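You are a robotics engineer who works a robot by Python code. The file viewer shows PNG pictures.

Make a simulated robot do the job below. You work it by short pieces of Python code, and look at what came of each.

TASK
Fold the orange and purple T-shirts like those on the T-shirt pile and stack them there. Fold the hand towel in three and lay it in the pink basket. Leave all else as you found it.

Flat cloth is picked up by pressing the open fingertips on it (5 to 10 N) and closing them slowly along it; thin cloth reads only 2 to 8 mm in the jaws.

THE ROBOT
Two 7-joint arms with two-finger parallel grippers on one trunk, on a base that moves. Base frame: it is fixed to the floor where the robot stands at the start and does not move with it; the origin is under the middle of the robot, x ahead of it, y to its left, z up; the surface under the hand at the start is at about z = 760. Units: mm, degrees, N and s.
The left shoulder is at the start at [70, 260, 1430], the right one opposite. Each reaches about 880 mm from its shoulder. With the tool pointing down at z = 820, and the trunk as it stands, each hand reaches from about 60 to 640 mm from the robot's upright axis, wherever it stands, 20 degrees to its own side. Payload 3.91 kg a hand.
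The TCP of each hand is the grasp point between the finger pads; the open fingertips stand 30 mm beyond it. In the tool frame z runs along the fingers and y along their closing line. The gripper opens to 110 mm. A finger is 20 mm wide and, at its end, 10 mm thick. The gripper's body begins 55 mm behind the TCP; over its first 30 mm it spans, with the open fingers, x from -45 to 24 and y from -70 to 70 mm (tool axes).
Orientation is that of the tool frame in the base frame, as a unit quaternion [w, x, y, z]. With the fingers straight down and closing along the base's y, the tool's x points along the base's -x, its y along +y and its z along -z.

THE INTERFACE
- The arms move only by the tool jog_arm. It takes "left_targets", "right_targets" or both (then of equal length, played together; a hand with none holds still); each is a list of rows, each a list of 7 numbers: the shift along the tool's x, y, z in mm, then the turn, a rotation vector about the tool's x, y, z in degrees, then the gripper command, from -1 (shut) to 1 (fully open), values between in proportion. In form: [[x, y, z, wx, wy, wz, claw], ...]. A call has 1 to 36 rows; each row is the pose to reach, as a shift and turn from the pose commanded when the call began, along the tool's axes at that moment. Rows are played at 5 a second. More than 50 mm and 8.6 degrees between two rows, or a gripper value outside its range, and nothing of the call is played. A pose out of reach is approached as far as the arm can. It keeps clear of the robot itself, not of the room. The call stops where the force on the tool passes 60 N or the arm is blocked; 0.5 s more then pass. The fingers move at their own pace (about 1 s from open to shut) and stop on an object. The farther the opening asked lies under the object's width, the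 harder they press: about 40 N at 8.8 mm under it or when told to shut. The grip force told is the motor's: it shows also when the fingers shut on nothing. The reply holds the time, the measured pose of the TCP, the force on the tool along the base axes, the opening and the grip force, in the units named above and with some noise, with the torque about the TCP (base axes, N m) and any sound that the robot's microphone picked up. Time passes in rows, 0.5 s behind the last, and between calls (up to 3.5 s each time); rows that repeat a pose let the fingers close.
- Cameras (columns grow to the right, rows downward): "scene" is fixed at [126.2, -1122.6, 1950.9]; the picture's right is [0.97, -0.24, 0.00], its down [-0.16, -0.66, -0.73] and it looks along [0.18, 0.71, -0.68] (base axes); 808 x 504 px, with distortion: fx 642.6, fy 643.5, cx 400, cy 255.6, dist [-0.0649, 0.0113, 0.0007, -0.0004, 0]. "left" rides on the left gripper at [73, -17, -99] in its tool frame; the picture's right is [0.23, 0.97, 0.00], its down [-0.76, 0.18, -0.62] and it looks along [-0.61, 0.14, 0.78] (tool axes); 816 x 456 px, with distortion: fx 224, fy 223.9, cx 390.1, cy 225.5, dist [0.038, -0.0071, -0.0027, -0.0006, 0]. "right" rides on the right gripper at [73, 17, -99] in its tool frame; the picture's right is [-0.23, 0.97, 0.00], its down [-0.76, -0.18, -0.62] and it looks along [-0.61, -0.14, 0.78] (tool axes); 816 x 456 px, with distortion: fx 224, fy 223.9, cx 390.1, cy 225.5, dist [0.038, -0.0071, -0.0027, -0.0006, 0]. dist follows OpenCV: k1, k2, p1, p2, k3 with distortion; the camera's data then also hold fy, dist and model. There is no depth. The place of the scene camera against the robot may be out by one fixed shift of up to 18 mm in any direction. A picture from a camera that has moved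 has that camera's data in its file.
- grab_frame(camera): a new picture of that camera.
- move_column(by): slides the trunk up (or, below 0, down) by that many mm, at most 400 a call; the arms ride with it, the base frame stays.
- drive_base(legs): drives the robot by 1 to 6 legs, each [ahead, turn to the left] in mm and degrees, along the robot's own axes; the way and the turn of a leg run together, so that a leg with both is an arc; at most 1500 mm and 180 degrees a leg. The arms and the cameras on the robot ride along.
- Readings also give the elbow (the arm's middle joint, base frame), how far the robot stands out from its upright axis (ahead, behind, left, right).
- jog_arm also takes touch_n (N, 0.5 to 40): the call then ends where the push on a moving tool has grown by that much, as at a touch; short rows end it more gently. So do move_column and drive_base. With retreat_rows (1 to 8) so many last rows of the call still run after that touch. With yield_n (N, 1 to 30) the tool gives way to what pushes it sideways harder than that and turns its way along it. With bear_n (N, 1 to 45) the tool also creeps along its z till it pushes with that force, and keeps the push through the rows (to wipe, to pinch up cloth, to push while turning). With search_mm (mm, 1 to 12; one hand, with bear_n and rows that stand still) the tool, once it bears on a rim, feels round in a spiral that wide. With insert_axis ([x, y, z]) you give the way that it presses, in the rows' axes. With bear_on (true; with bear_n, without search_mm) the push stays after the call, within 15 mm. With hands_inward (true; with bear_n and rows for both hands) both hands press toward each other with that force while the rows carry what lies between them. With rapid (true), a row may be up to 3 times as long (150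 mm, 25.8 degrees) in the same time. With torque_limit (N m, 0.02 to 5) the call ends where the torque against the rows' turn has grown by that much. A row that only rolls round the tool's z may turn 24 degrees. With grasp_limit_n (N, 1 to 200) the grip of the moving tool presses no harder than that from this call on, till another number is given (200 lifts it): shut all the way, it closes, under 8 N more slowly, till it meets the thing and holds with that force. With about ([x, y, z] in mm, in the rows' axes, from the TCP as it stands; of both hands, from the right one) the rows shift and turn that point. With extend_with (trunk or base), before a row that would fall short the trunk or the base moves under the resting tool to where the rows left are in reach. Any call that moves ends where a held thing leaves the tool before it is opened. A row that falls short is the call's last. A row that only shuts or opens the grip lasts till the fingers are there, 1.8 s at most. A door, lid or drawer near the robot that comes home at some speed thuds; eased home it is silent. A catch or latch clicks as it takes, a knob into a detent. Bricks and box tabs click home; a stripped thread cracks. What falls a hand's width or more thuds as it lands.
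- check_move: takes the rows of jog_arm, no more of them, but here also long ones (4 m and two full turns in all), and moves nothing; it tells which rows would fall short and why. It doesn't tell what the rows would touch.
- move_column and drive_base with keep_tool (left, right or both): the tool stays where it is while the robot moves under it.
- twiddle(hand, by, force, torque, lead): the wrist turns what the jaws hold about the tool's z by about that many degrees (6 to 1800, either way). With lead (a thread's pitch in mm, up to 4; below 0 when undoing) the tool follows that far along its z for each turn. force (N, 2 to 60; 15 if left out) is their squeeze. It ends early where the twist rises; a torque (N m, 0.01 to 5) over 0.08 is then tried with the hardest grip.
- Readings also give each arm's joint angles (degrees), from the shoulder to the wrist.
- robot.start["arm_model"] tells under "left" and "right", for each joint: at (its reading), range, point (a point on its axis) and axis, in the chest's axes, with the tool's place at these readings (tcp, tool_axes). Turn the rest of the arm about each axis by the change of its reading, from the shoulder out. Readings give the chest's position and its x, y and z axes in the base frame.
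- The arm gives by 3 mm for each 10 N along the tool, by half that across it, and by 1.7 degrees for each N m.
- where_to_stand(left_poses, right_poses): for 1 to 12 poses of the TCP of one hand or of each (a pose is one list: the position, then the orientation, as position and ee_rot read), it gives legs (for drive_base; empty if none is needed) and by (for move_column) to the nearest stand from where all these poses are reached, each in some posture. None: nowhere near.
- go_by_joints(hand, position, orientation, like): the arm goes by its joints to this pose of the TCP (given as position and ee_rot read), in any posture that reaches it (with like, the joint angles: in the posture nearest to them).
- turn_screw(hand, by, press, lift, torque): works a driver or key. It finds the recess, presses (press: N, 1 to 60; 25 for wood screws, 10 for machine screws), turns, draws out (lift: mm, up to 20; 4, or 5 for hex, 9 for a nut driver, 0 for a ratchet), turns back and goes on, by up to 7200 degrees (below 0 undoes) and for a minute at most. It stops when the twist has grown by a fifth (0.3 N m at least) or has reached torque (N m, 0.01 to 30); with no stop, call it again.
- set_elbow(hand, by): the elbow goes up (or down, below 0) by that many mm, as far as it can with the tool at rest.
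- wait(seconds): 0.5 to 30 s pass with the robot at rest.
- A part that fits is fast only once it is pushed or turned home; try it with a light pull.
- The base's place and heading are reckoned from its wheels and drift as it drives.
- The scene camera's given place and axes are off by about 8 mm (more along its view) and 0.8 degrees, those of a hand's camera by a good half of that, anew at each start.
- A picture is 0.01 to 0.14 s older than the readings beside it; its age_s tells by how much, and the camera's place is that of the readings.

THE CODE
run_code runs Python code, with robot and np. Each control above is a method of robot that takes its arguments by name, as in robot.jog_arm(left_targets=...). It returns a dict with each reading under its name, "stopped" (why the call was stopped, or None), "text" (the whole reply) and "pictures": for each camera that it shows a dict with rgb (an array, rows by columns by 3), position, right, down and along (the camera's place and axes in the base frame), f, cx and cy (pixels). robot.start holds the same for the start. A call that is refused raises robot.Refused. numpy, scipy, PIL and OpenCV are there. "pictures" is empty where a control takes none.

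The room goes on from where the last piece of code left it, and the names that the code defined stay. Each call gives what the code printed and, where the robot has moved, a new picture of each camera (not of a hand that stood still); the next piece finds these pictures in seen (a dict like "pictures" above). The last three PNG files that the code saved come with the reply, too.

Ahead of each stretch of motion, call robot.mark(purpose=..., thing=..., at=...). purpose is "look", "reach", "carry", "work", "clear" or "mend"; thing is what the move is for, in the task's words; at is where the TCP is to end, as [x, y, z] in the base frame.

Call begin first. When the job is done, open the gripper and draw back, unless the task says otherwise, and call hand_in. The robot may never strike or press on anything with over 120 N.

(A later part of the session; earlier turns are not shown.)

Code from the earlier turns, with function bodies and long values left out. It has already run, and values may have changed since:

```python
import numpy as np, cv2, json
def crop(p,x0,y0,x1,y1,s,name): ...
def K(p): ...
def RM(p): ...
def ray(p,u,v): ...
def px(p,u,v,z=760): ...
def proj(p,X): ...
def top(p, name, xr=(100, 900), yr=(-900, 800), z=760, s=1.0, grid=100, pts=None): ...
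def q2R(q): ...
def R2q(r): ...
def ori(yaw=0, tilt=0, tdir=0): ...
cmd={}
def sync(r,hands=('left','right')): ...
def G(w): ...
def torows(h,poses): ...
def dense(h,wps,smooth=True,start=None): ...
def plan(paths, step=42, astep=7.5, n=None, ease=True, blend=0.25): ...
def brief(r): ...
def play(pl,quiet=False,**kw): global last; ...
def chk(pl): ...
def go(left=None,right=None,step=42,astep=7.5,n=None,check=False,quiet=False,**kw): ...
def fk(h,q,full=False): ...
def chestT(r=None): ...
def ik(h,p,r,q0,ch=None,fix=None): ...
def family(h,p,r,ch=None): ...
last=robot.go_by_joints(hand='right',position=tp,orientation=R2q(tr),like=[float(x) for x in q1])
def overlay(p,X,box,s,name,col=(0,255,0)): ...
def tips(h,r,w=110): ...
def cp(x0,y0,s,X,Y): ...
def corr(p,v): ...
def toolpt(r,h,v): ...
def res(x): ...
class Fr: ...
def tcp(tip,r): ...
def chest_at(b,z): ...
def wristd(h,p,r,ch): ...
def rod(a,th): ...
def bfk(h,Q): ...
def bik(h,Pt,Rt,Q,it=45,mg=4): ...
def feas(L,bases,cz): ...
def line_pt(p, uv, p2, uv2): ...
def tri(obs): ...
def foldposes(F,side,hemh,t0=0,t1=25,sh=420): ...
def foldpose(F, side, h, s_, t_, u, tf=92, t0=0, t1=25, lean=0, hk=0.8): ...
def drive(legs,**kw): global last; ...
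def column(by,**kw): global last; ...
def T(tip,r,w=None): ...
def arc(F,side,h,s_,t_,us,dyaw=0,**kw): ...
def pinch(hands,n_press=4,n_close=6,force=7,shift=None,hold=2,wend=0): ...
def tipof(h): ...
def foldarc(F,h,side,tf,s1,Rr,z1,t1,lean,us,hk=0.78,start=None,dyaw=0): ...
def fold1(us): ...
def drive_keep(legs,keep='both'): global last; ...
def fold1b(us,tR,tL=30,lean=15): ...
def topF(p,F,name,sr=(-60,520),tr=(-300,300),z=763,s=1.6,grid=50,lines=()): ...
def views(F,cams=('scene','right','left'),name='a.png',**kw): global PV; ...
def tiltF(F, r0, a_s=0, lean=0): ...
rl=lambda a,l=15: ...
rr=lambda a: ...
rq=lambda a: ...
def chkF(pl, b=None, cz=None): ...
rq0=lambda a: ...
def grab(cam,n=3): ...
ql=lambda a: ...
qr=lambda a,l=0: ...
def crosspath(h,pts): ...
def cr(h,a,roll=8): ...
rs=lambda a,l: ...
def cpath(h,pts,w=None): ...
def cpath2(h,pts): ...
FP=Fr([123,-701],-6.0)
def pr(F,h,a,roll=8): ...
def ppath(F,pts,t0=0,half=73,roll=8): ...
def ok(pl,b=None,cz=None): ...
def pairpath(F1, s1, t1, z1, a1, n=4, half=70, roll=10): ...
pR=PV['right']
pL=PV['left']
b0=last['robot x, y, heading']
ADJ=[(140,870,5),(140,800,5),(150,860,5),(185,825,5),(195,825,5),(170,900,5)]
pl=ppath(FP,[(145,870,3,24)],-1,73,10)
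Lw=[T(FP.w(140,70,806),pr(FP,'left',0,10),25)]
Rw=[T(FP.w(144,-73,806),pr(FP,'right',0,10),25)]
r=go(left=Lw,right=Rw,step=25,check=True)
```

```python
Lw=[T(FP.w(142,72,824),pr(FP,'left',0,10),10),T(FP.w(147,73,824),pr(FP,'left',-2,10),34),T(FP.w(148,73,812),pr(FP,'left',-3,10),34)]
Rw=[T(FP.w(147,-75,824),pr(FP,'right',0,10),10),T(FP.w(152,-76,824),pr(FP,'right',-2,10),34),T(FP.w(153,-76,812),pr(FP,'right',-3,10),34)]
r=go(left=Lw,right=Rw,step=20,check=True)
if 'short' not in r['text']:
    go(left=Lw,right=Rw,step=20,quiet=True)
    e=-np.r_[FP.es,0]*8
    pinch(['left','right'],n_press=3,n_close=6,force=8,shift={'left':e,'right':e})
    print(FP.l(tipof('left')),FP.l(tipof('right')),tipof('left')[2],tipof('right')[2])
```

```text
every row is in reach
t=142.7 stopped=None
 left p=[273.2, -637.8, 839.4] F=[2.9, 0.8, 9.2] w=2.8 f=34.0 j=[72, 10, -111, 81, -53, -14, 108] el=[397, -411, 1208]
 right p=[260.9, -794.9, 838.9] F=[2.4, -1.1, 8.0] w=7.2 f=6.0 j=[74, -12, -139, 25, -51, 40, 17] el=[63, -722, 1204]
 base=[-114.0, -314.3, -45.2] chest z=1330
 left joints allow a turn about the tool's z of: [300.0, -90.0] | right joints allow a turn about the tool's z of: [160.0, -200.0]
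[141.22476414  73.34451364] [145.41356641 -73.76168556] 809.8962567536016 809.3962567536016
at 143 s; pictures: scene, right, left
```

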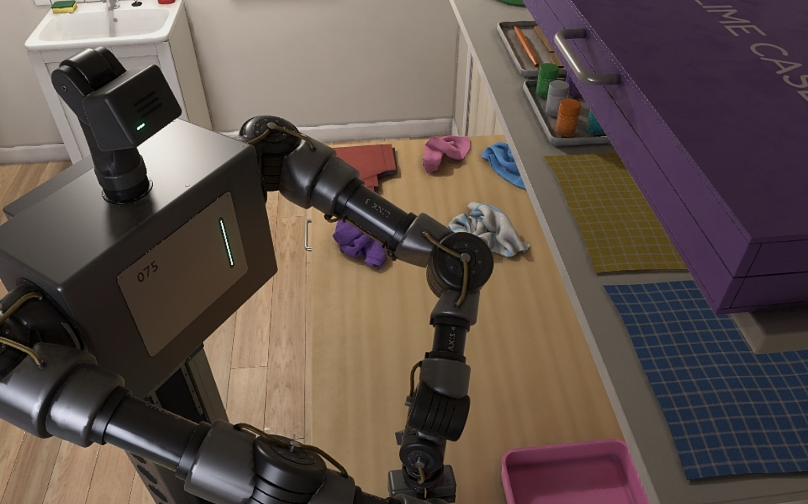

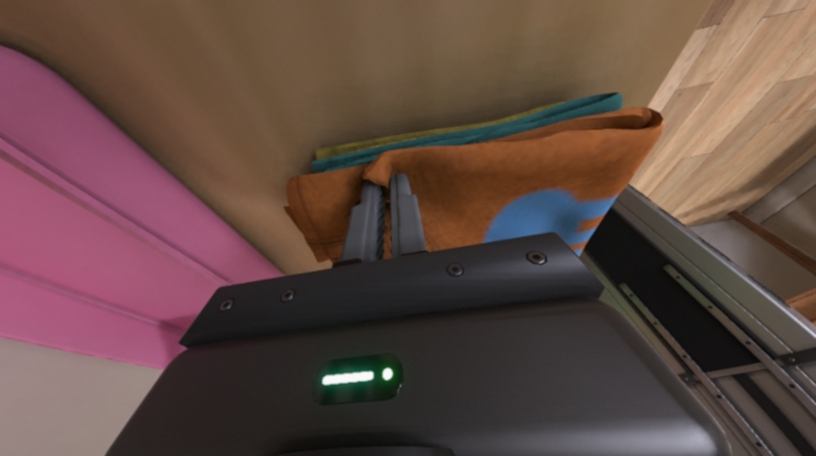

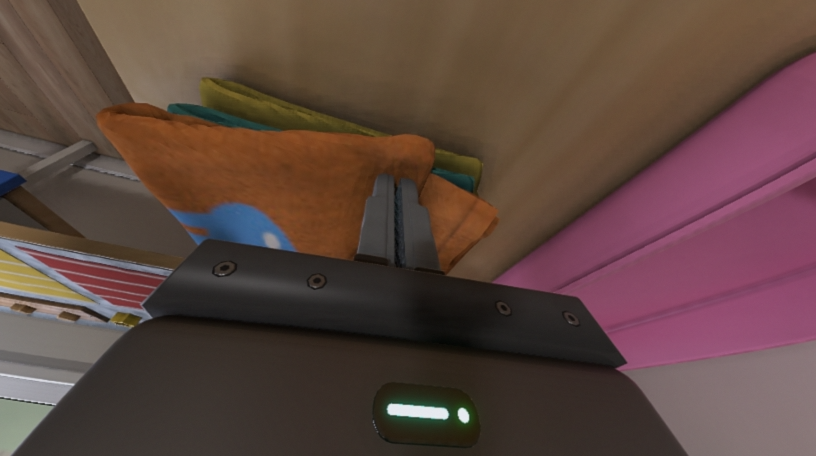

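```python
Lw=[T(FP.w(141,73,814),pr(FP,'left',-2,10),0),T(FP.w(146,72,845),pr(FP,'left',3,10),0),T(FP.w(166,70,852),pr(FP,'left',8,10),0)]
Rw=[T(FP.w(145,-74,814),pr(FP,'right',-2,10),0),T(FP.w(150,-73,845),pr(FP,'right',3,10),0),T(FP.w(170,-72,852),pr(FP,'right',8,10),0)]
r=go(left=Lw,right=Rw,step=14,check=True)
if 'short' not in r['text']:
    go(left=Lw,right=Rw,step=14)
    views(FP,cams=('right','left'),sr=(-80,330),tr=(-200,200),s=1.7,lines=(-87,87),z=812)
```

```text
every row is in reach
t=144.2 stopped=None
 left p=[292.7, -644.6, 877.5] F=[0.4, -0.4, -0.1] w=2.8 f=33.7 j=[77, 8, -111, 86, -61, -23, 116] el=[392, -428, 1238]
 right p=[281.0, -794.6, 877.0] F=[-0.1, 0.8, -0.1] w=3.2 f=40.4 j=[79, 1, -118, 50, -50, 17, 17] el=[28, -797, 1245]
 base=[-114.1, -314.2, -45.2] chest z=1329
 left joints allow a turn about the tool's z of: [300.0, -70.0] | right joints allow a turn about the tool's z of: [270.0, -210.0]
at 144 s; pictures: scene, right, left, a.png
```

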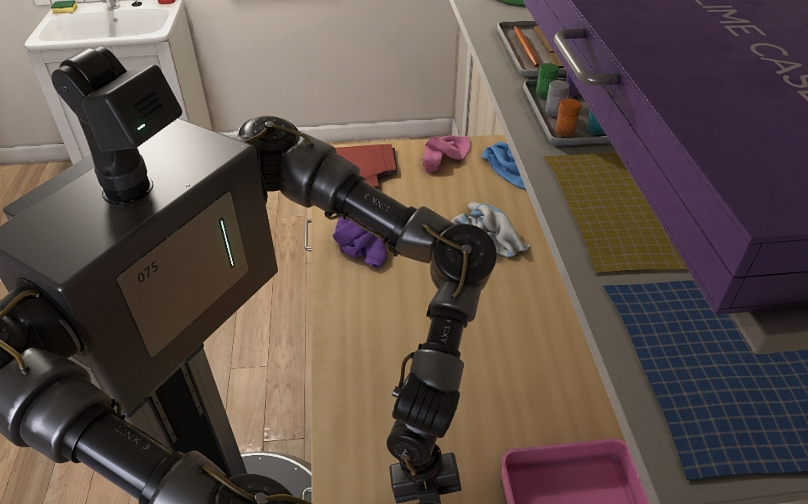

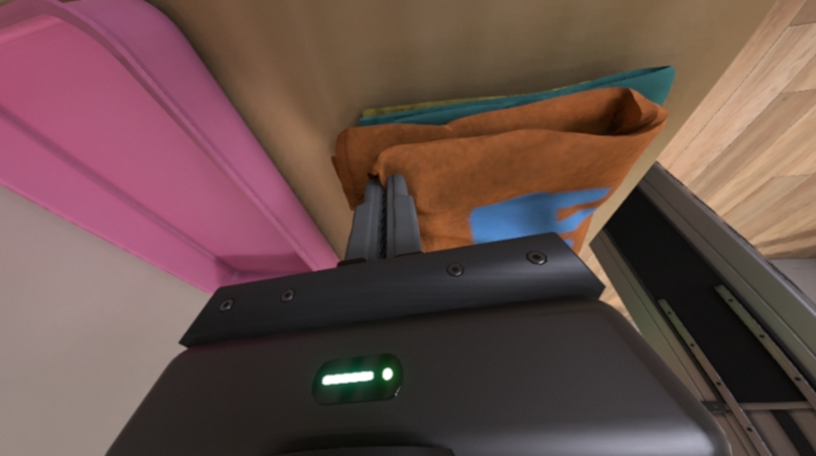

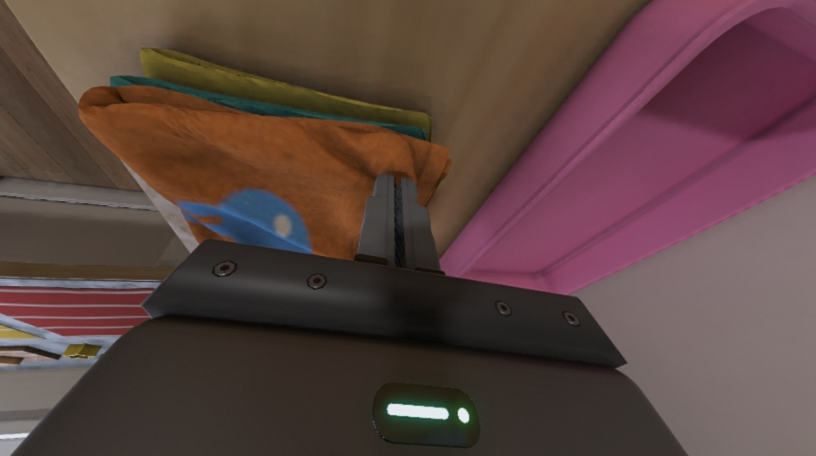

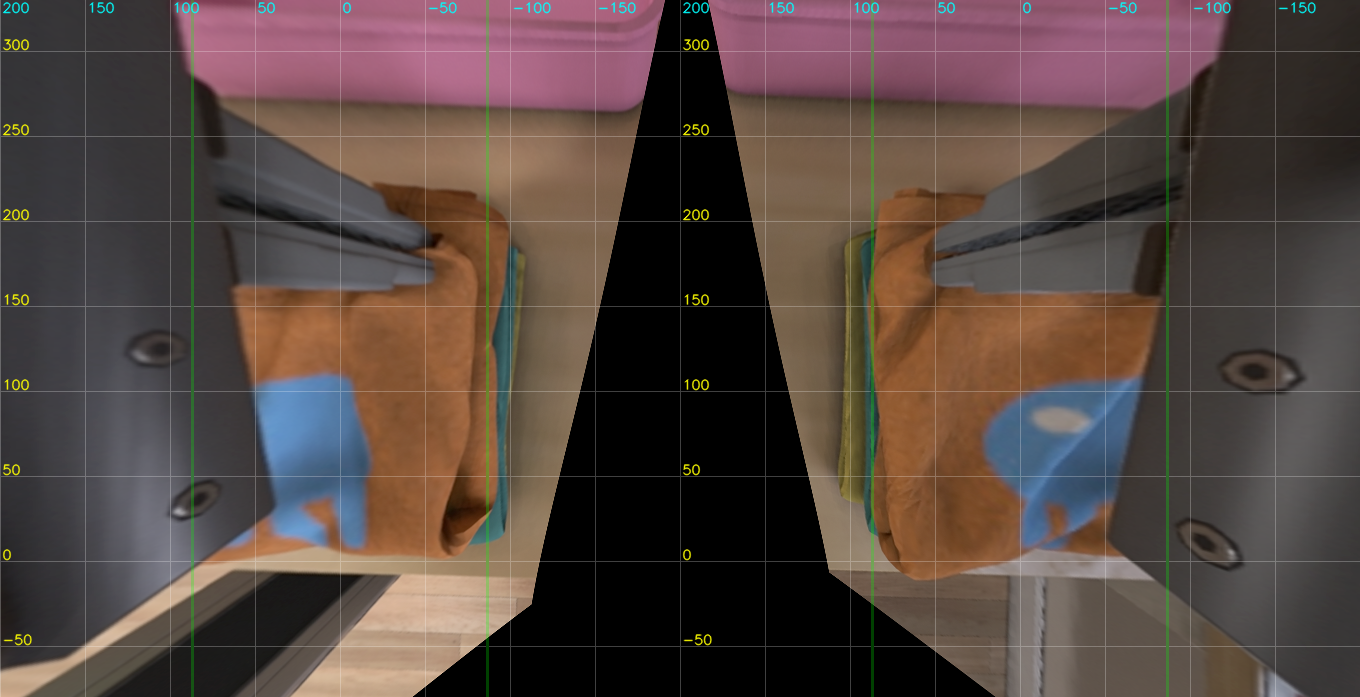

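```python
def both(F,pts,tl,tr_,ds=0,roll=10):
    return ([T(F.w(q[0],tl+(q[4] if len(q)>4 else 0),q[1]),pr(F,'left',q[2],roll),q[3]) for q in pts],[T(F.w(q[0]+ds,tr_-(q[4] if len(q)>4 else 0),q[1]),pr(F,'right',q[2],roll),q[3]) for q in pts])
Lw,Rw=both(FP,[(179,838,8,0),(181,818,6,0),(182,815,6,8),(192,815,6,30),(194,840,8,30),(120,925,8,30)],73,-75,3)
r=go(left=Lw,right=Rw,step=22,check=True)
if 'short' not in r['text']:
    go(left=Lw,right=Rw,step=22)
    views(FP,cams=('right','left'),sr=(-80,330),tr=(-200,200),s=1.7,lines=(-87,87),z=825)
```

```text
every row is in reach
t=146.8 stopped=None
 left p=[247.1, -637.5, 951.1] F=[-1.0, 0.1, 0.0] w=29.7 f=0.0 j=[84, 5, -107, 100, -72, -21, 132] el=[390, -445, 1283]
 right p=[229.9, -794.0, 950.9] F=[0.1, 1.4, 1.3] w=30.1 f=0.1 j=[83, 15, -103, 74, -63, 4, 20] el=[-36, -859, 1273]
 base=[-114.1, -314.2, -45.2] chest z=1329
 left joints allow a turn about the tool's z of: [320.0, -40.0] | right joints allow a turn about the tool's z of: [160.0, -210.0]
at 147 s; pictures: scene, right, left, a.png
```

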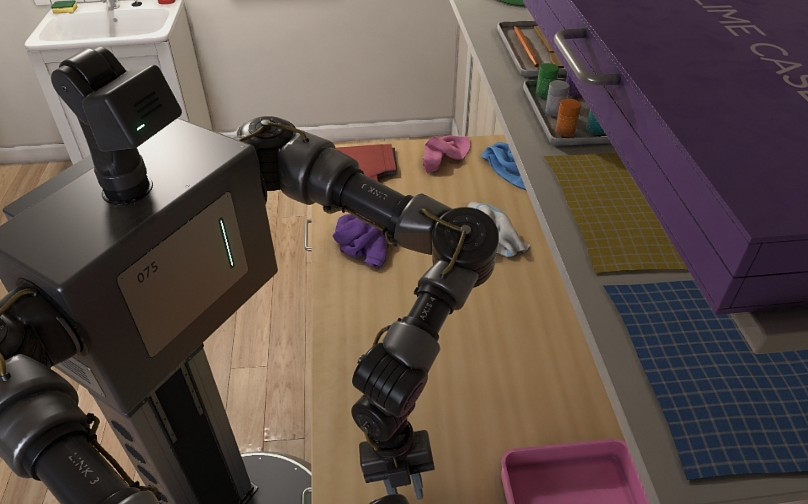

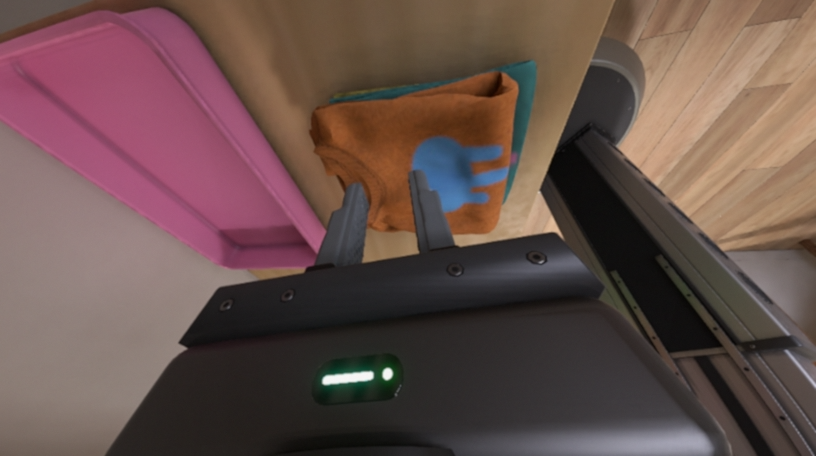

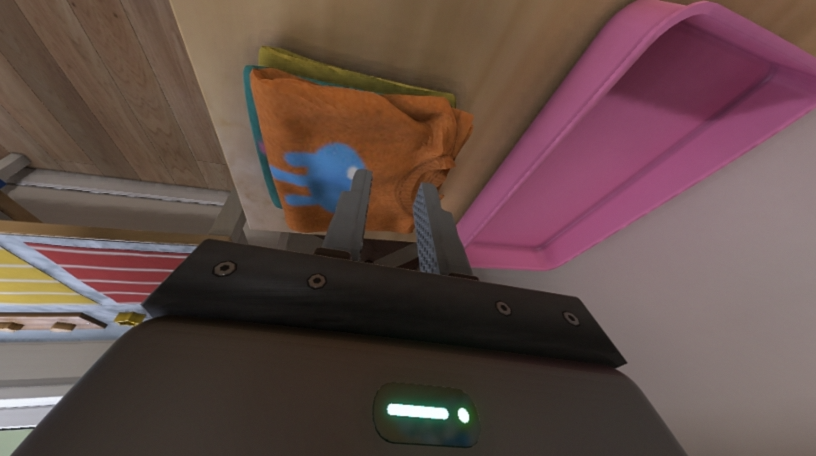

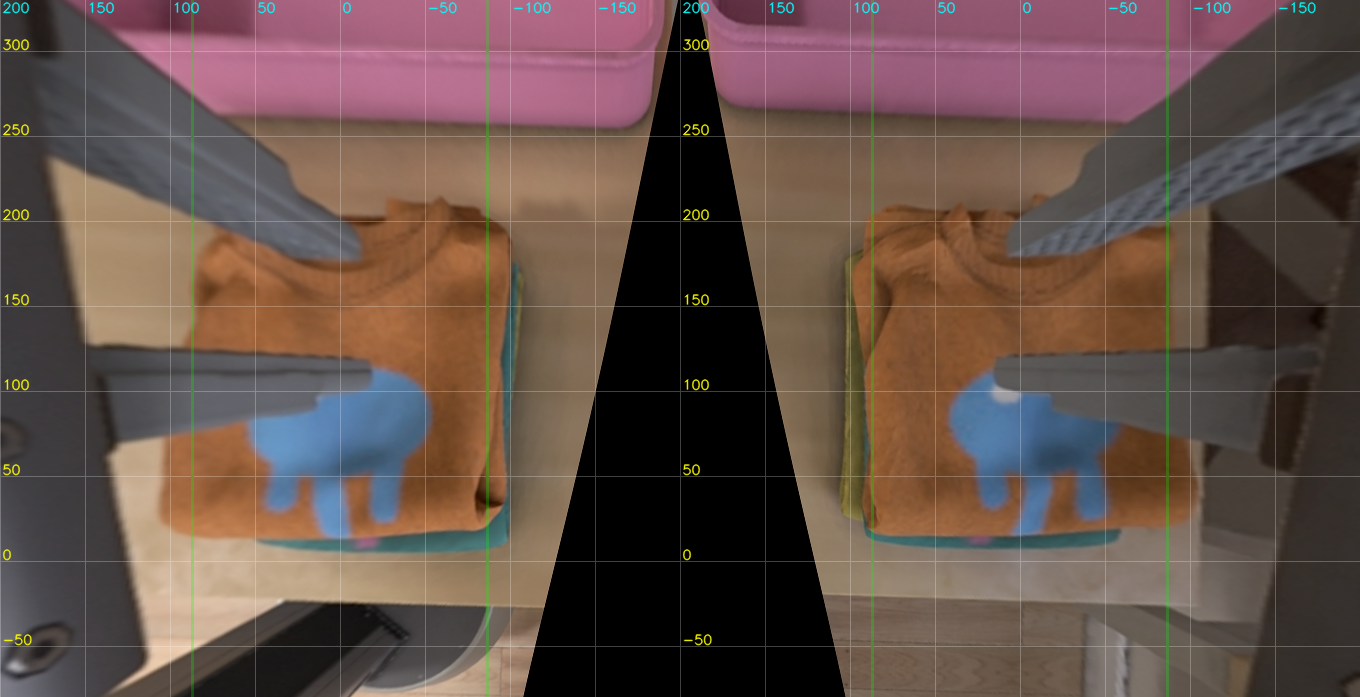

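```python
Lw,Rw=both(FP,[(45,870,8,16),(38,830,6,16),(34,813,6,16),(34,813,6,16),(36,850,8,20),(70,940,10,30)],62,-62,0,14)
r=go(left=Lw,right=Rw,step=28,check=True)
if 'short' not in r['text']:
    robot.mark(purpose='work',thing='orange T-shirt',at=[float(x) for x in Lw[2][0]])
    a=plan({'left':Lw[:3],'right':Rw[:3]},28); play(a)
    robot.mark(purpose='clear',thing='orange T-shirt',at=[float(x) for x in Lw[-1][0]])
    go(left=Lw[4:],right=Rw[4:])
    views(FP,cams=('right','left'),sr=(-80,330),tr=(-200,200),s=1.7,lines=(-87,87),z=825)
```

```text
every row is in reach
t=149.2 stopped=None
 left p=[160.3, -635.9, 842.4] F=[2.9, -0.8, 11.1] w=17.7 f=0.0 j=[70, -2, -114, 91, -60, -34, 128] el=[337, -461, 1189]
 right p=[145.4, -772.9, 841.2] F=[1.0, -0.5, 7.9] w=19.2 f=0.1 j=[71, 23, -105, 80, -55, -2, 15] el=[-95, -872, 1202]
 base=[-114.1, -314.2, -45.2] chest z=1328
 left joints allow a turn about the tool's z of: [320.0, -60.0] | right joints allow a turn about the tool's z of: [170.0, -210.0]
t=151.4 stopped=None
 left p=[195.3, -639.5, 963.3] F=[0.3, -0.1, -0.3] w=30.5 f=0.1 j=[88, -2, -111, 106, -70, -24, 145] el=[353, -482, 1305]
 right p=[177.3, -777.3, 963.6] F=[-0.7, -0.1, 0.0] w=29.9 f=0.1 j=[82, 25, -99, 91, -63, 0, 24] el=[-96, -892, 1270]
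 base=[-114.1, -314.2, -45.2] chest z=1329
 left joints allow a turn about the tool's z of: [330.0, -30.0] | right joints allow a turn about the tool's z of: [150.0, -210.0]
at 151 s; pictures: scene, right, left, a.png
```

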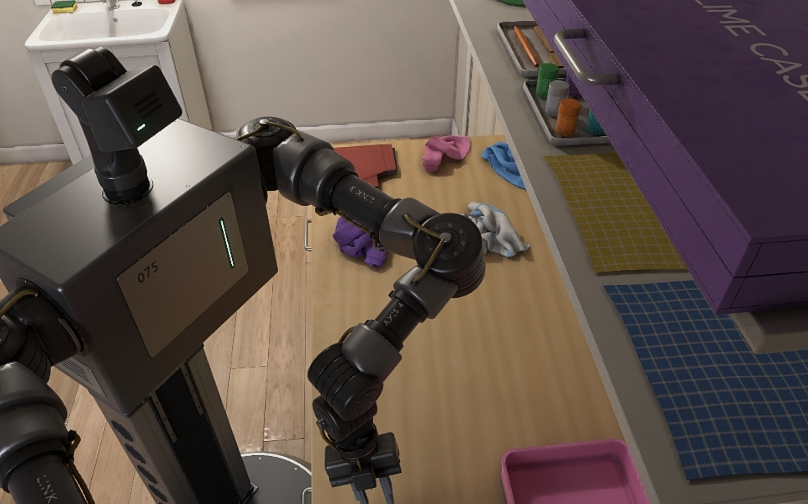

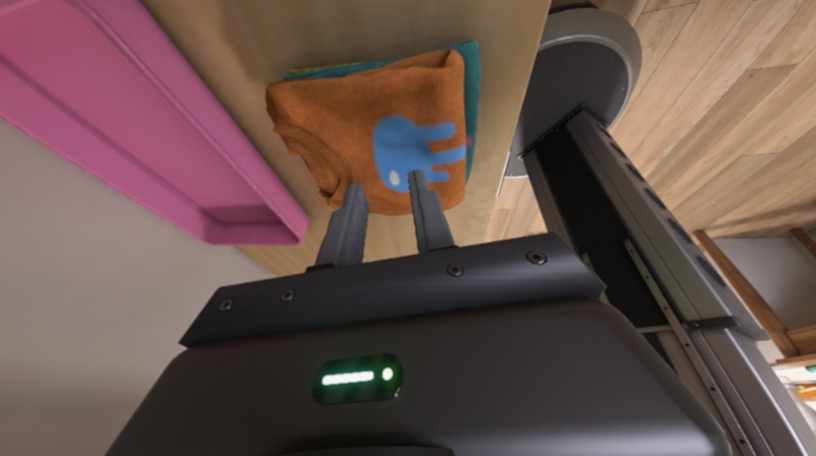

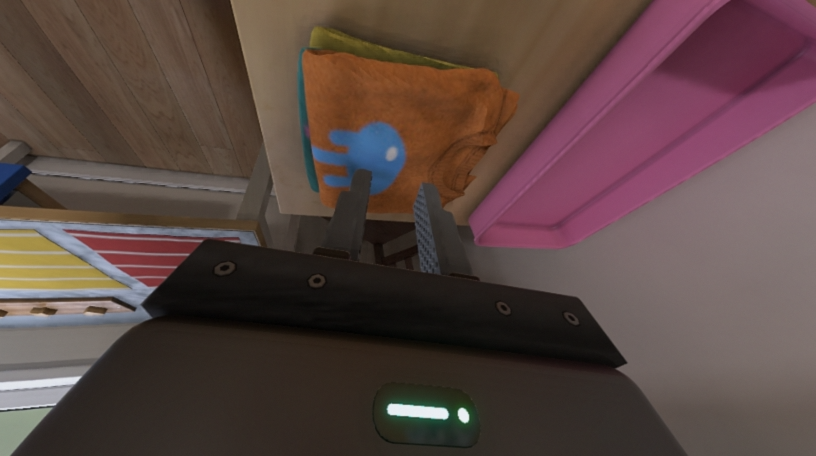

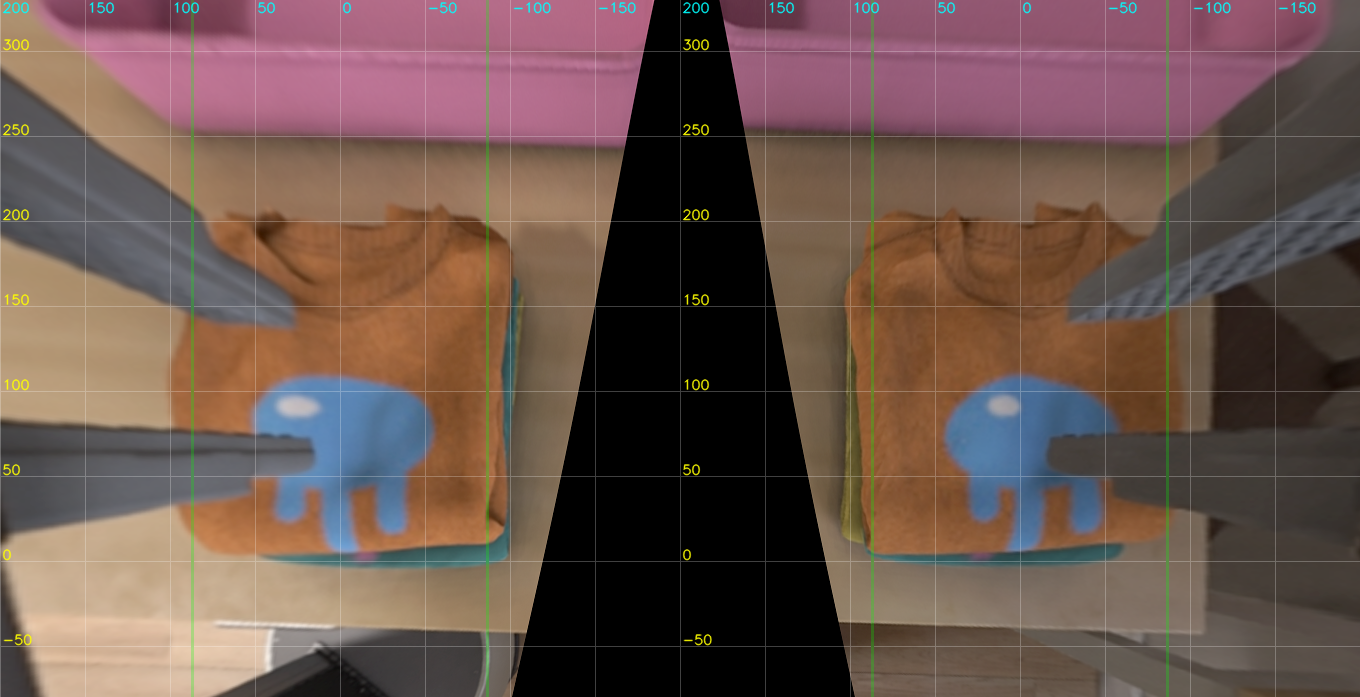

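```python
robot.mark(purpose='reach',thing='purple T-shirt',at=[360,10,963])
drive([[0,80],[128,0]])
FW=Fr([0,0],0)
views(FW,sr=(180,560),tr=(0,400),s=1.3,z=790)
```

```text
t=156.6 stopped=None
 left p=[355.5, 13.8, 962.3] F=[0.2, 0.6, 0.1] w=30.5 f=0.0 j=[88, -2, -111, 106, -70, -24, 145] el=[218, 194, 1305]
 right p=[489.4, -24.1, 961.3] F=[-0.2, 0.2, -0.1] w=29.9 f=0.2 j=[82, 25, -99, 91, -63, 0, 24] el=[558, -313, 1272]
 base=[-12.9, -240.8, 35.9] chest z=1329
at 157 s; pictures: scene, right, left, a.png
```

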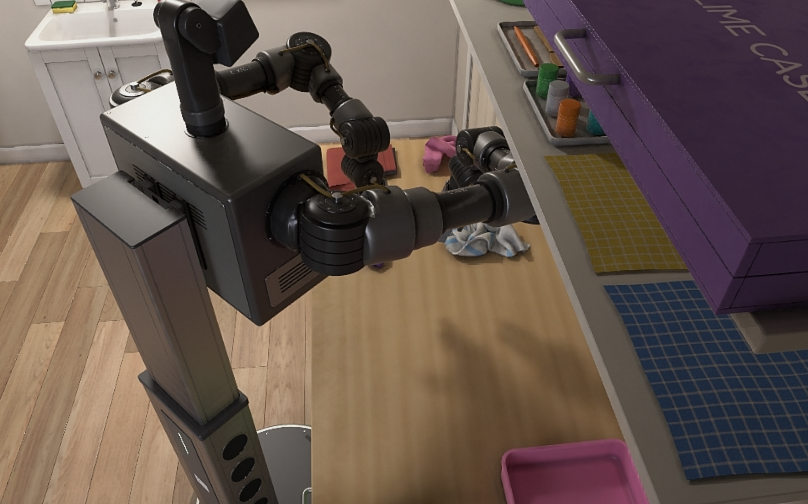

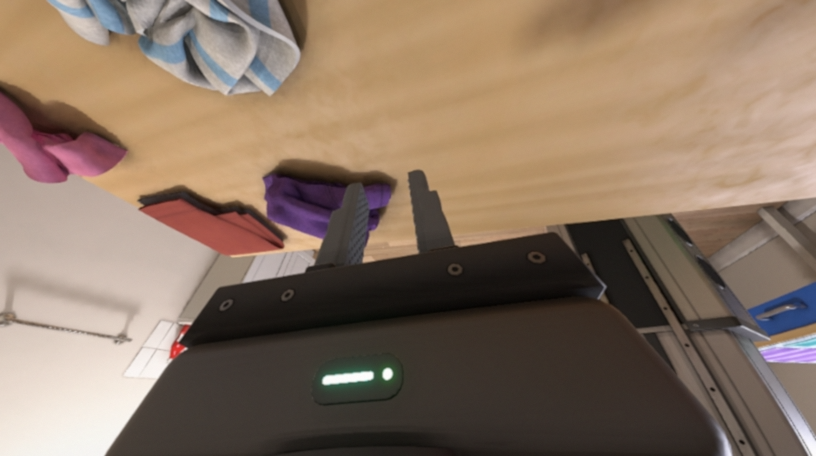

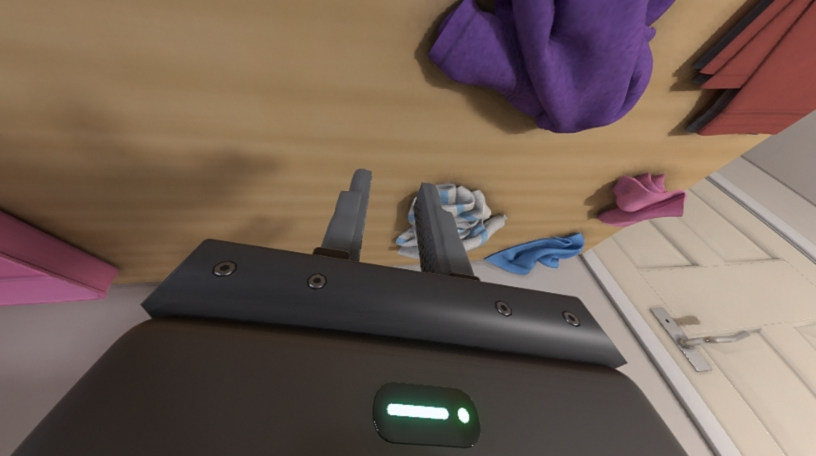

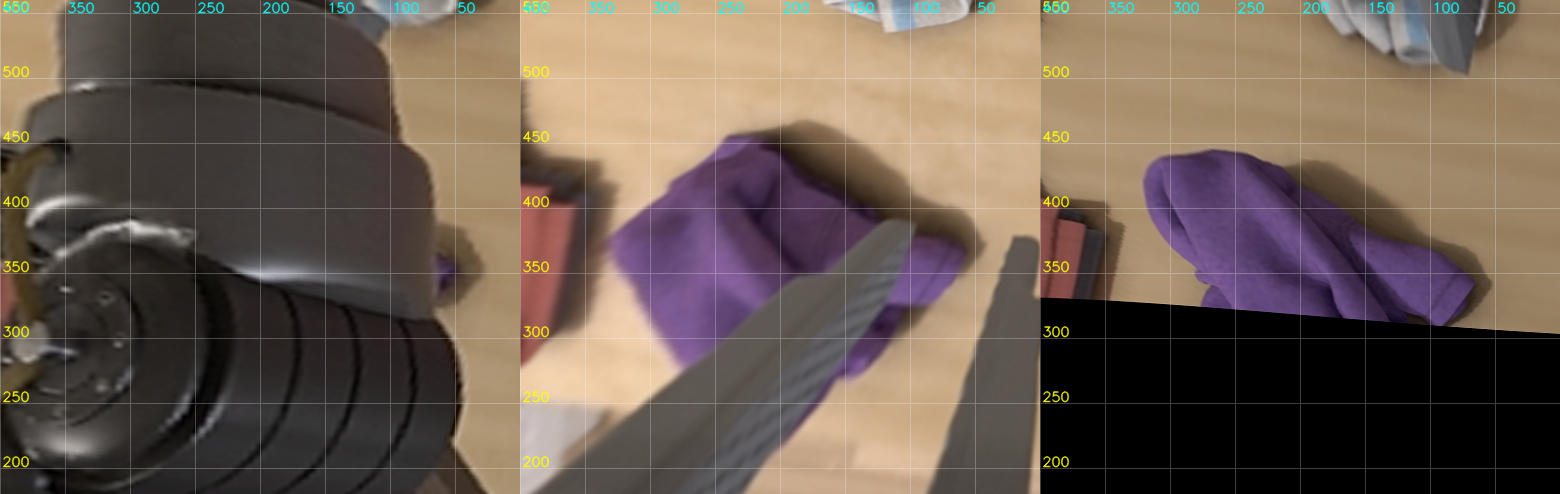

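```python
Lw=[T([275,95,880],ori(-26),44)]; Rw=[T([330,-330,930],ori(110,10,30),44)]
r=go(left=Lw,right=Rw,check=True)
if 'short' not in r['text']:
    go(left=Lw,right=Rw)
    pL=grab('left',4); crop(pL,330,0,816,260,3,'b.png'); topF(pL,FW,'a.png',sr=(200,500),tr=(0,380),s=3,z=780)
```

```text
right hand would fall short: row 7, 8, 9, 10 (row 7: joint 3, 4 at its end (1 is at the shoulder); short by 11.0 mm and 2.0 degrees; the last pose is in reach with the trunk moved by 100.0 mm; with extend_with the robot looks for a place from which the rows are in reach)
at 157 s; pictures: scene
```

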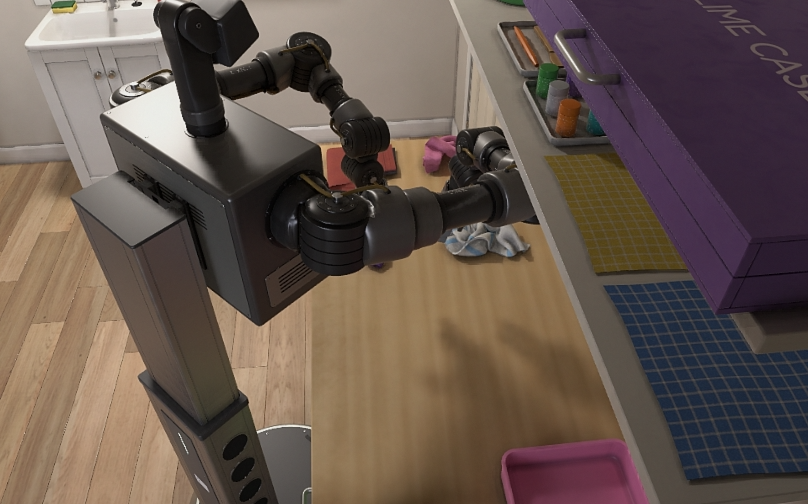

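```python
Rw=[T([470,-200,900],ori(110,15,60),44)]
r=go(left=Lw,right=Rw,check=True)
if 'short' not in r['text']:
    go(left=Lw,right=Rw)
    pL=grab('left',4); crop(pL,330,0,816,260,3,'b.png'); topF(pL,FW,'a.png',sr=(200,500),tr=(0,380),s=3,z=780)
```

```text
every row is in reach
t=159.0 stopped=None
 left p=[272.6, 94.3, 912.0] F=[0.6, 0.0, -0.6] w=43.4 f=0.1 j=[84, 13, -116, 106, -65, -12, 120] el=[158, 277, 1278]
 right p=[465.0, -207.9, 930.3] F=[0.3, 0.2, 0.2] w=44.1 f=0.0 j=[73, 46, -101, 127, -67, -35, 90] el=[564, -461, 1241]
 base=[-13.1, -240.9, 35.9] chest z=1327
 left joints allow a turn about the tool's z of: [300.0, -50.0] | right joints allow a turn about the tool's z of: [80.0, -260.0]
at 159 s; pictures: scene, right, left, b.png, a.png
```

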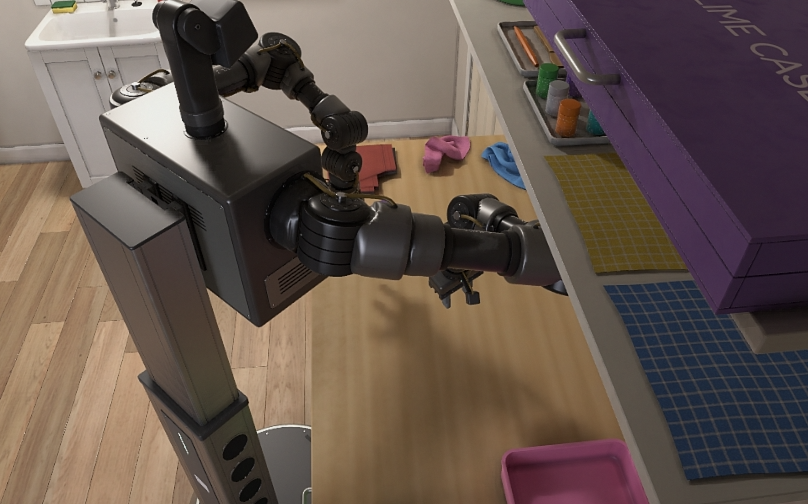

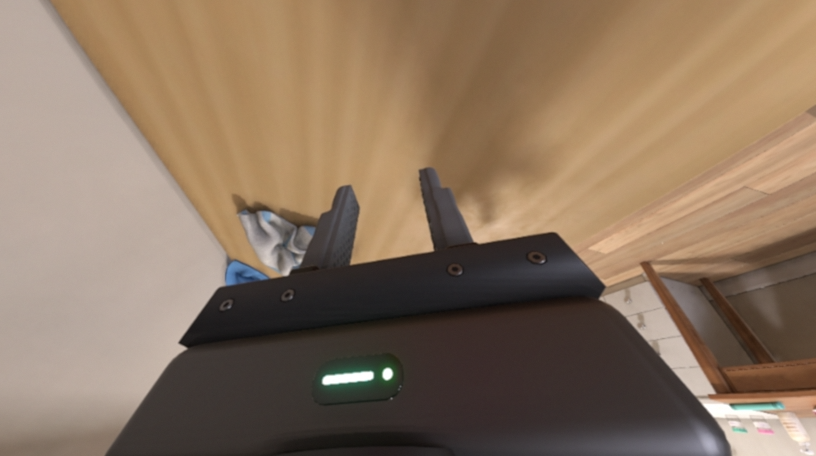

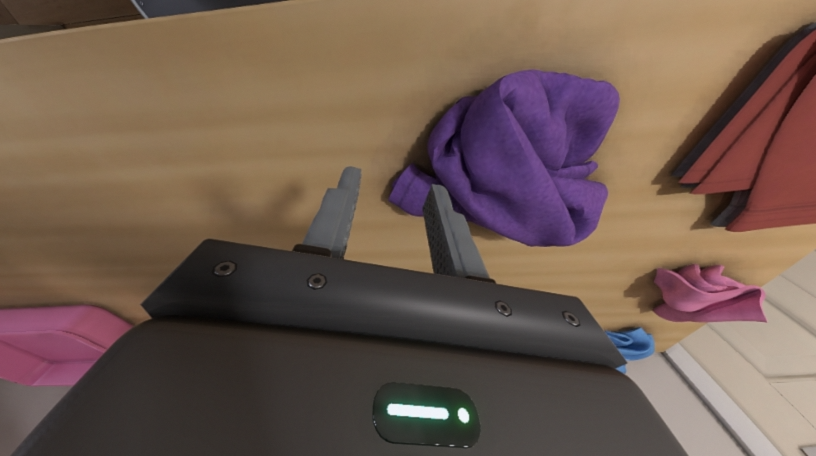

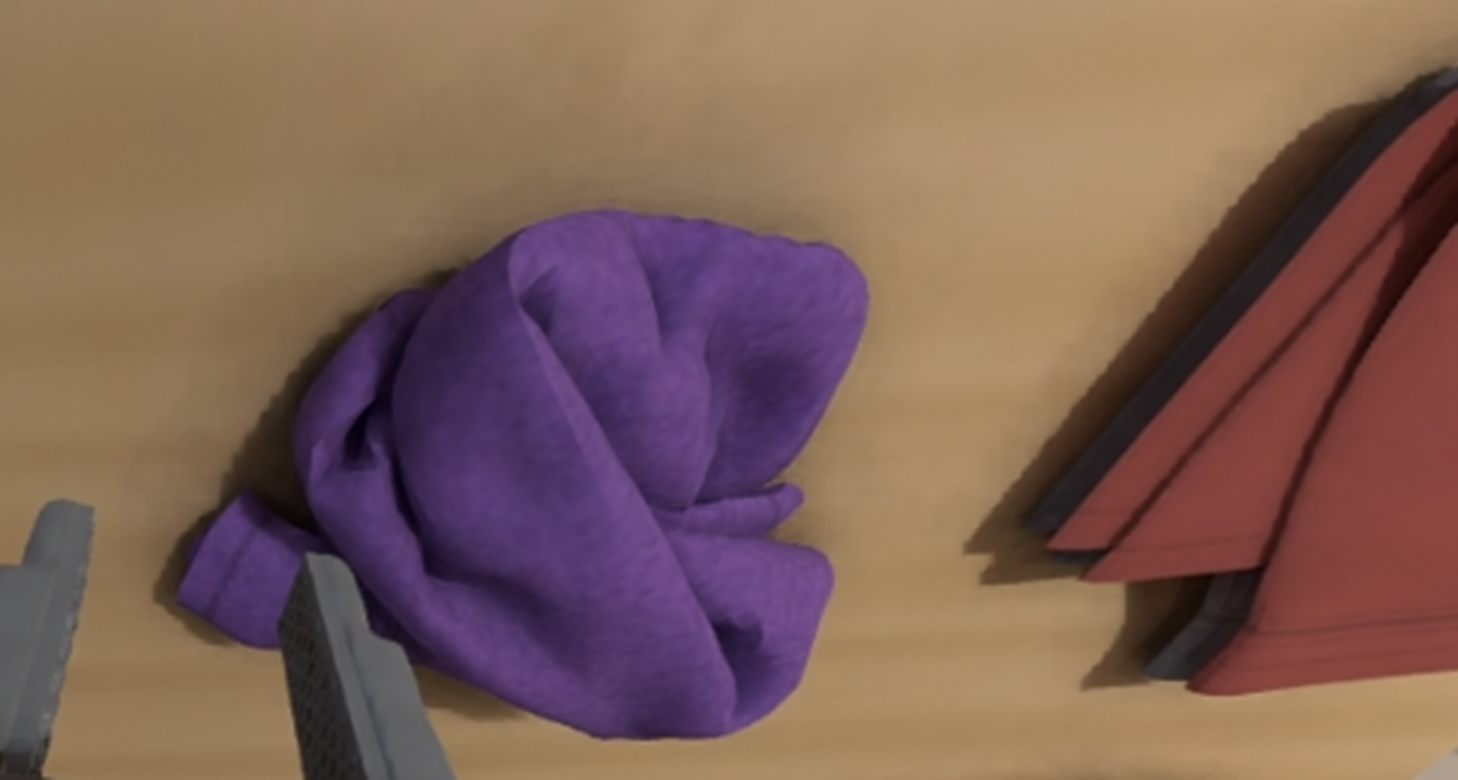

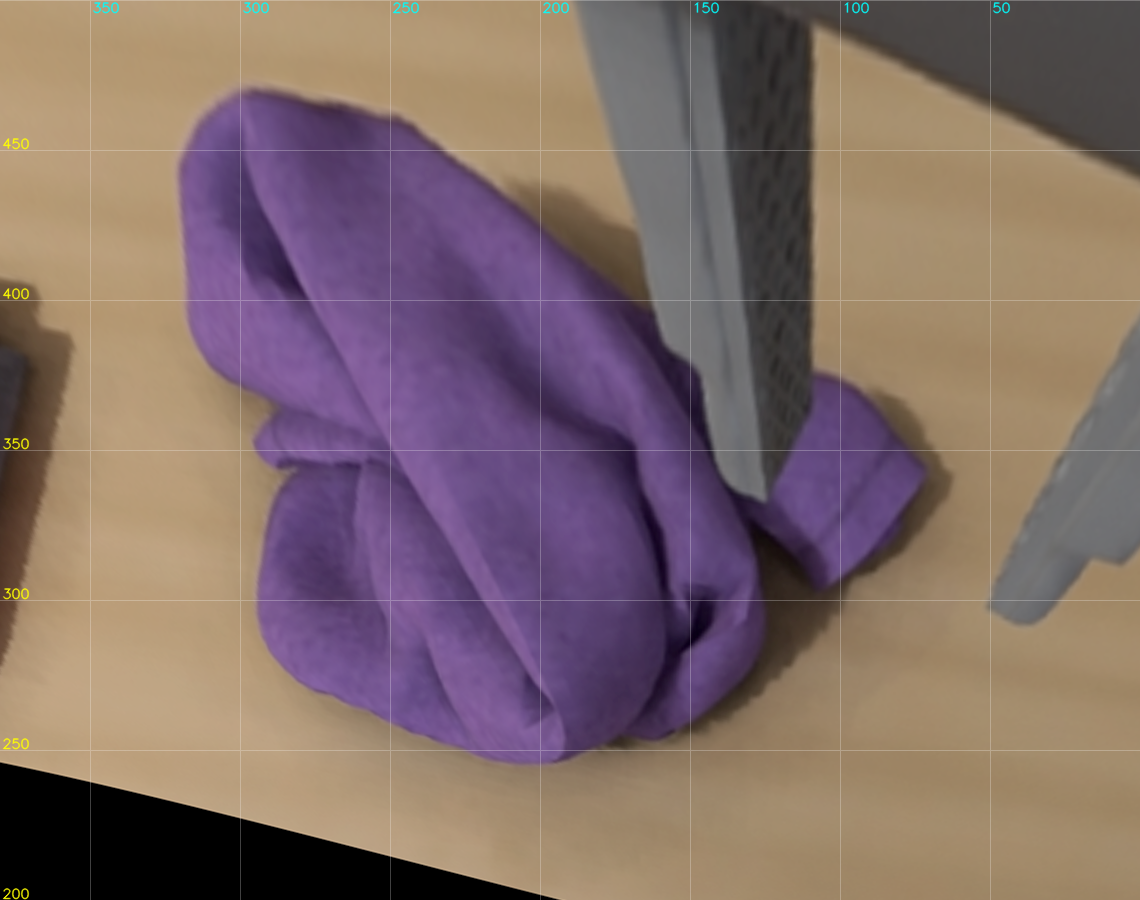

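```python
ra=ori(-39)
Lw=[T([334,98,830],ra,42),T([334,98,770],ra,42)]
r=go(left=Lw,check=True)
if 'short' not in r['text']:
    robot.mark(purpose='reach',thing='purple T-shirt',at=[334,98,795])
    go(left=Lw,step=35,quiet=True)
    pinch(['left'],n_press=3,n_close=5,hold=3)
```

```text
every row is in reach
t=163.8 stopped=None
 left p=[333.3, 98.2, 795.5] F=[-2.3, -0.2, 9.0] w=4.2 f=25.3 j=[73, 3, -122, 75, -54, -8, 89] el=[184, 214, 1203]
 right p=[464.7, -205.8, 930.8] F=[0.1, -0.6, 0.6] w=44.1 f=0.0 j=[73, 46, -101, 127, -67, -35, 90] el=[564, -461, 1241]
 base=[-13.1, -240.9, 35.9] chest z=1329
 left joints allow a turn about the tool's z of: [270.0, -110.0]
at 164 s; pictures: scene, left
```

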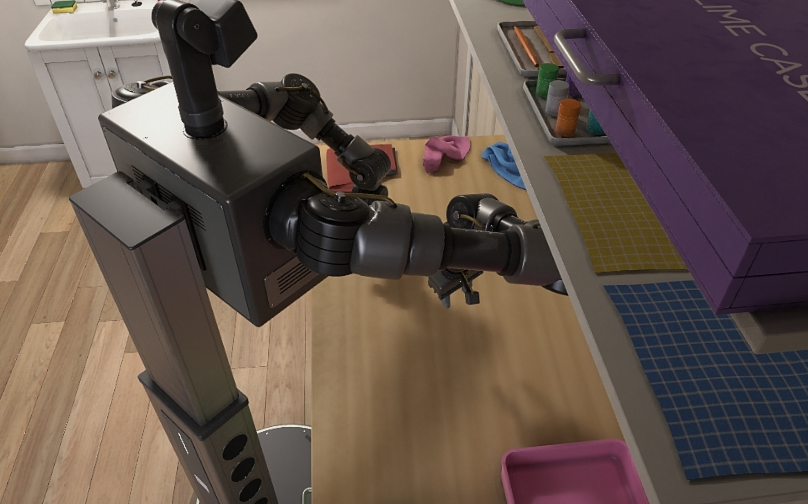

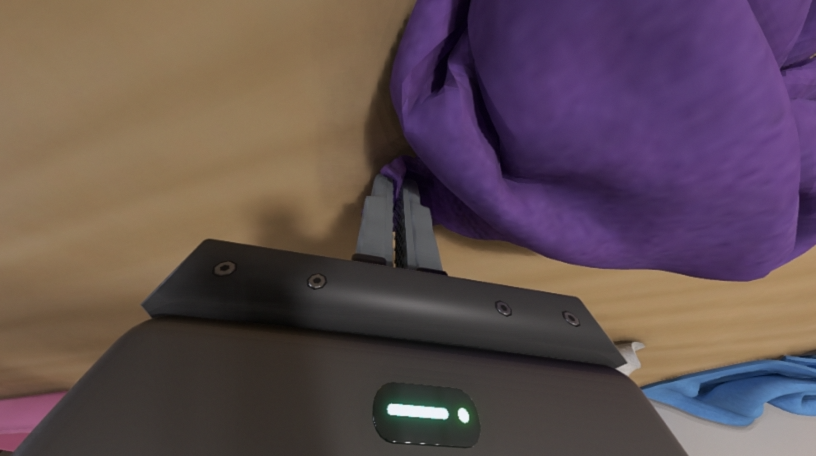

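```python
Lw=[T([335,95,830],ra,0),T([345,70,920],ori(-39,15,20),0),T([370,40,1020],ori(-45,40,20),0)]
r=go(left=Lw,step=35,check=True)
if 'short' not in r['text']:
    robot.mark(purpose='carry',thing='purple T-shirt',at=[330,-250,1330])
    go(left=Lw,step=35)
    drive([[0,-38],[-150,0]])
```

```text
every row is in reach
t=166.1 stopped=None
 left p=[352.4, 35.9, 1045.1] F=[0.3, 0.2, 0.3] w=4.1 f=24.5 j=[104, -8, -123, 125, -72, -44, 144] el=[234, 154, 1404]
 right p=[465.2, -205.3, 930.5] F=[0.4, -0.4, 0.1] w=44.1 f=0.0 j=[73, 46, -101, 127, -67, -35, 90] el=[564, -461, 1241]
 base=[-13.1, -240.9, 35.9] chest z=1329
 left joints allow a turn about the tool's z of: [320.0, -30.0]
t=169.7 stopped=None
 left p=[291.0, -243.4, 1044.5] F=[0.1, 0.4, -0.1] w=3.8 f=40.3 j=[104, -9, -123, 125, -72, -44, 146] el=[273, -81, 1404]
 right p=[232.3, -504.2, 931.4] F=[-0.4, -0.2, -0.9] w=44.1 f=0.0 j=[73, 46, -101, 127, -68, -35, 90] el=[152, -763, 1239]
 base=[-166.3, -239.9, -2.3] chest z=1328
at 170 s; pictures: scene, right, left
```

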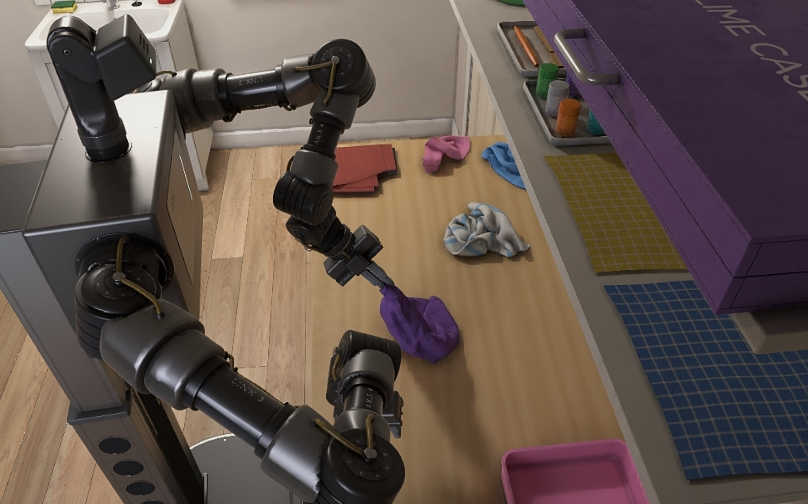

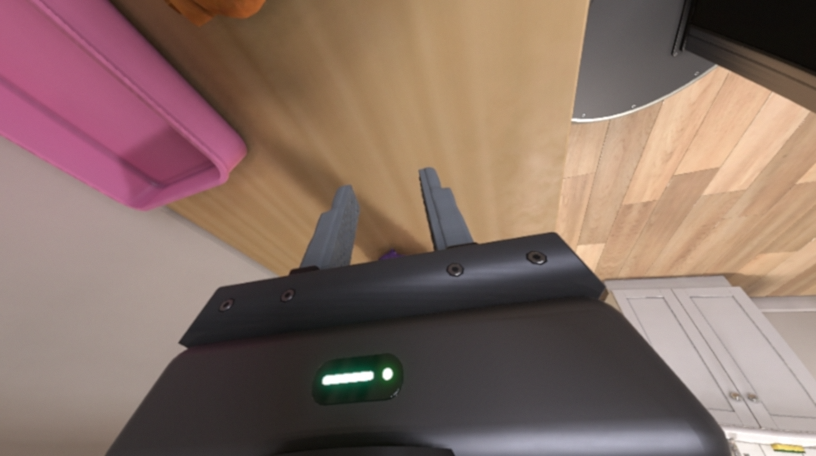

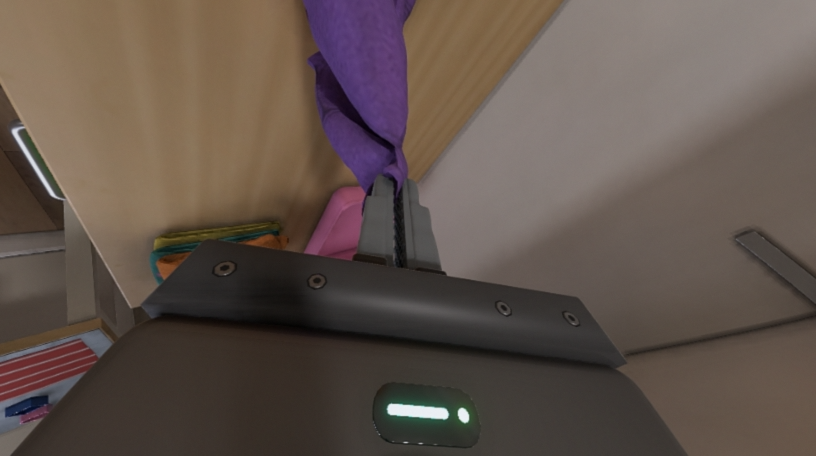

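```python
column(100)
print(tipof('left'),cmd['left'][1].apply([0,0,1]))
for tgt in ([T([330,-200,1340],ori(-80,75,-30),0)],[T([330,-200,1340],ori(-80,60,-50),0)],[T([330,-200,1340],ori(-80,85,-50),0)]):
    go(left=tgt,check=True)
    q,e=ik('left',tgt[0][0],tgt[0][1],np.array(last['left_joint angles'])); print(np.round(q),round(e,1),np.round(fk('left',q,True)[2][3:]@chestT()[1].T+chestT()[0]).tolist())
```

```text
t=172.1 stopped=None
 left p=[293.8, -244.9, 1142.7] F=[0.4, -0.6, -1.1] w=3.8 f=40.3 j=[104, -9, -123, 125, -72, -44, 145] el=[276, -82, 1503]
 right p=[233.5, -504.2, 1029.9] F=[0.2, 0.0, 0.9] w=44.1 f=0.0 j=[73, 46, -101, 127, -68, -36, 90] el=[154, -761, 1338]
 base=[-166.2, -239.9, -2.3] chest z=1429
[ 312.25463765 -250.88798658 1119.81833996] [ 0.61515459 -0.19959955 -0.762722  ]
left hand would fall short: row 4, 5, 6, 7 (row 4: the arm would meet the robot's body; short by 22.0 mm and 4.0 degrees; the last pose is in reach with the trunk moved by -150.0 mm; with extend_with the robot looks for a place from which the rows are in reach)
[ 134.    7. -147.  144.   -0.  -76.  102.] 20.3 [[207.0, 36.0, 1671.0], [182.0, -71.0, 1464.0], [165.0, -102.0, 1395.0], [211.0, -128.0, 1381.0]]
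every row is in reach
[109.  41. -95. 140. -45. -32. 105.] 0.0 [[216.0, 230.0, 1525.0], [203.0, -3.0, 1508.0], [208.0, -54.0, 1450.0], [238.0, -91.0, 1422.0]]
every row is in reach
[ 58.  48. -65. 143. -11. -44.  47.] 0.0 [[165.0, 270.0, 1293.0], [193.0, 45.0, 1352.0], [189.0, -32.0, 1359.0], [224.0, -74.0, 1354.0]]
at 173 s; pictures: scene, right, left
```

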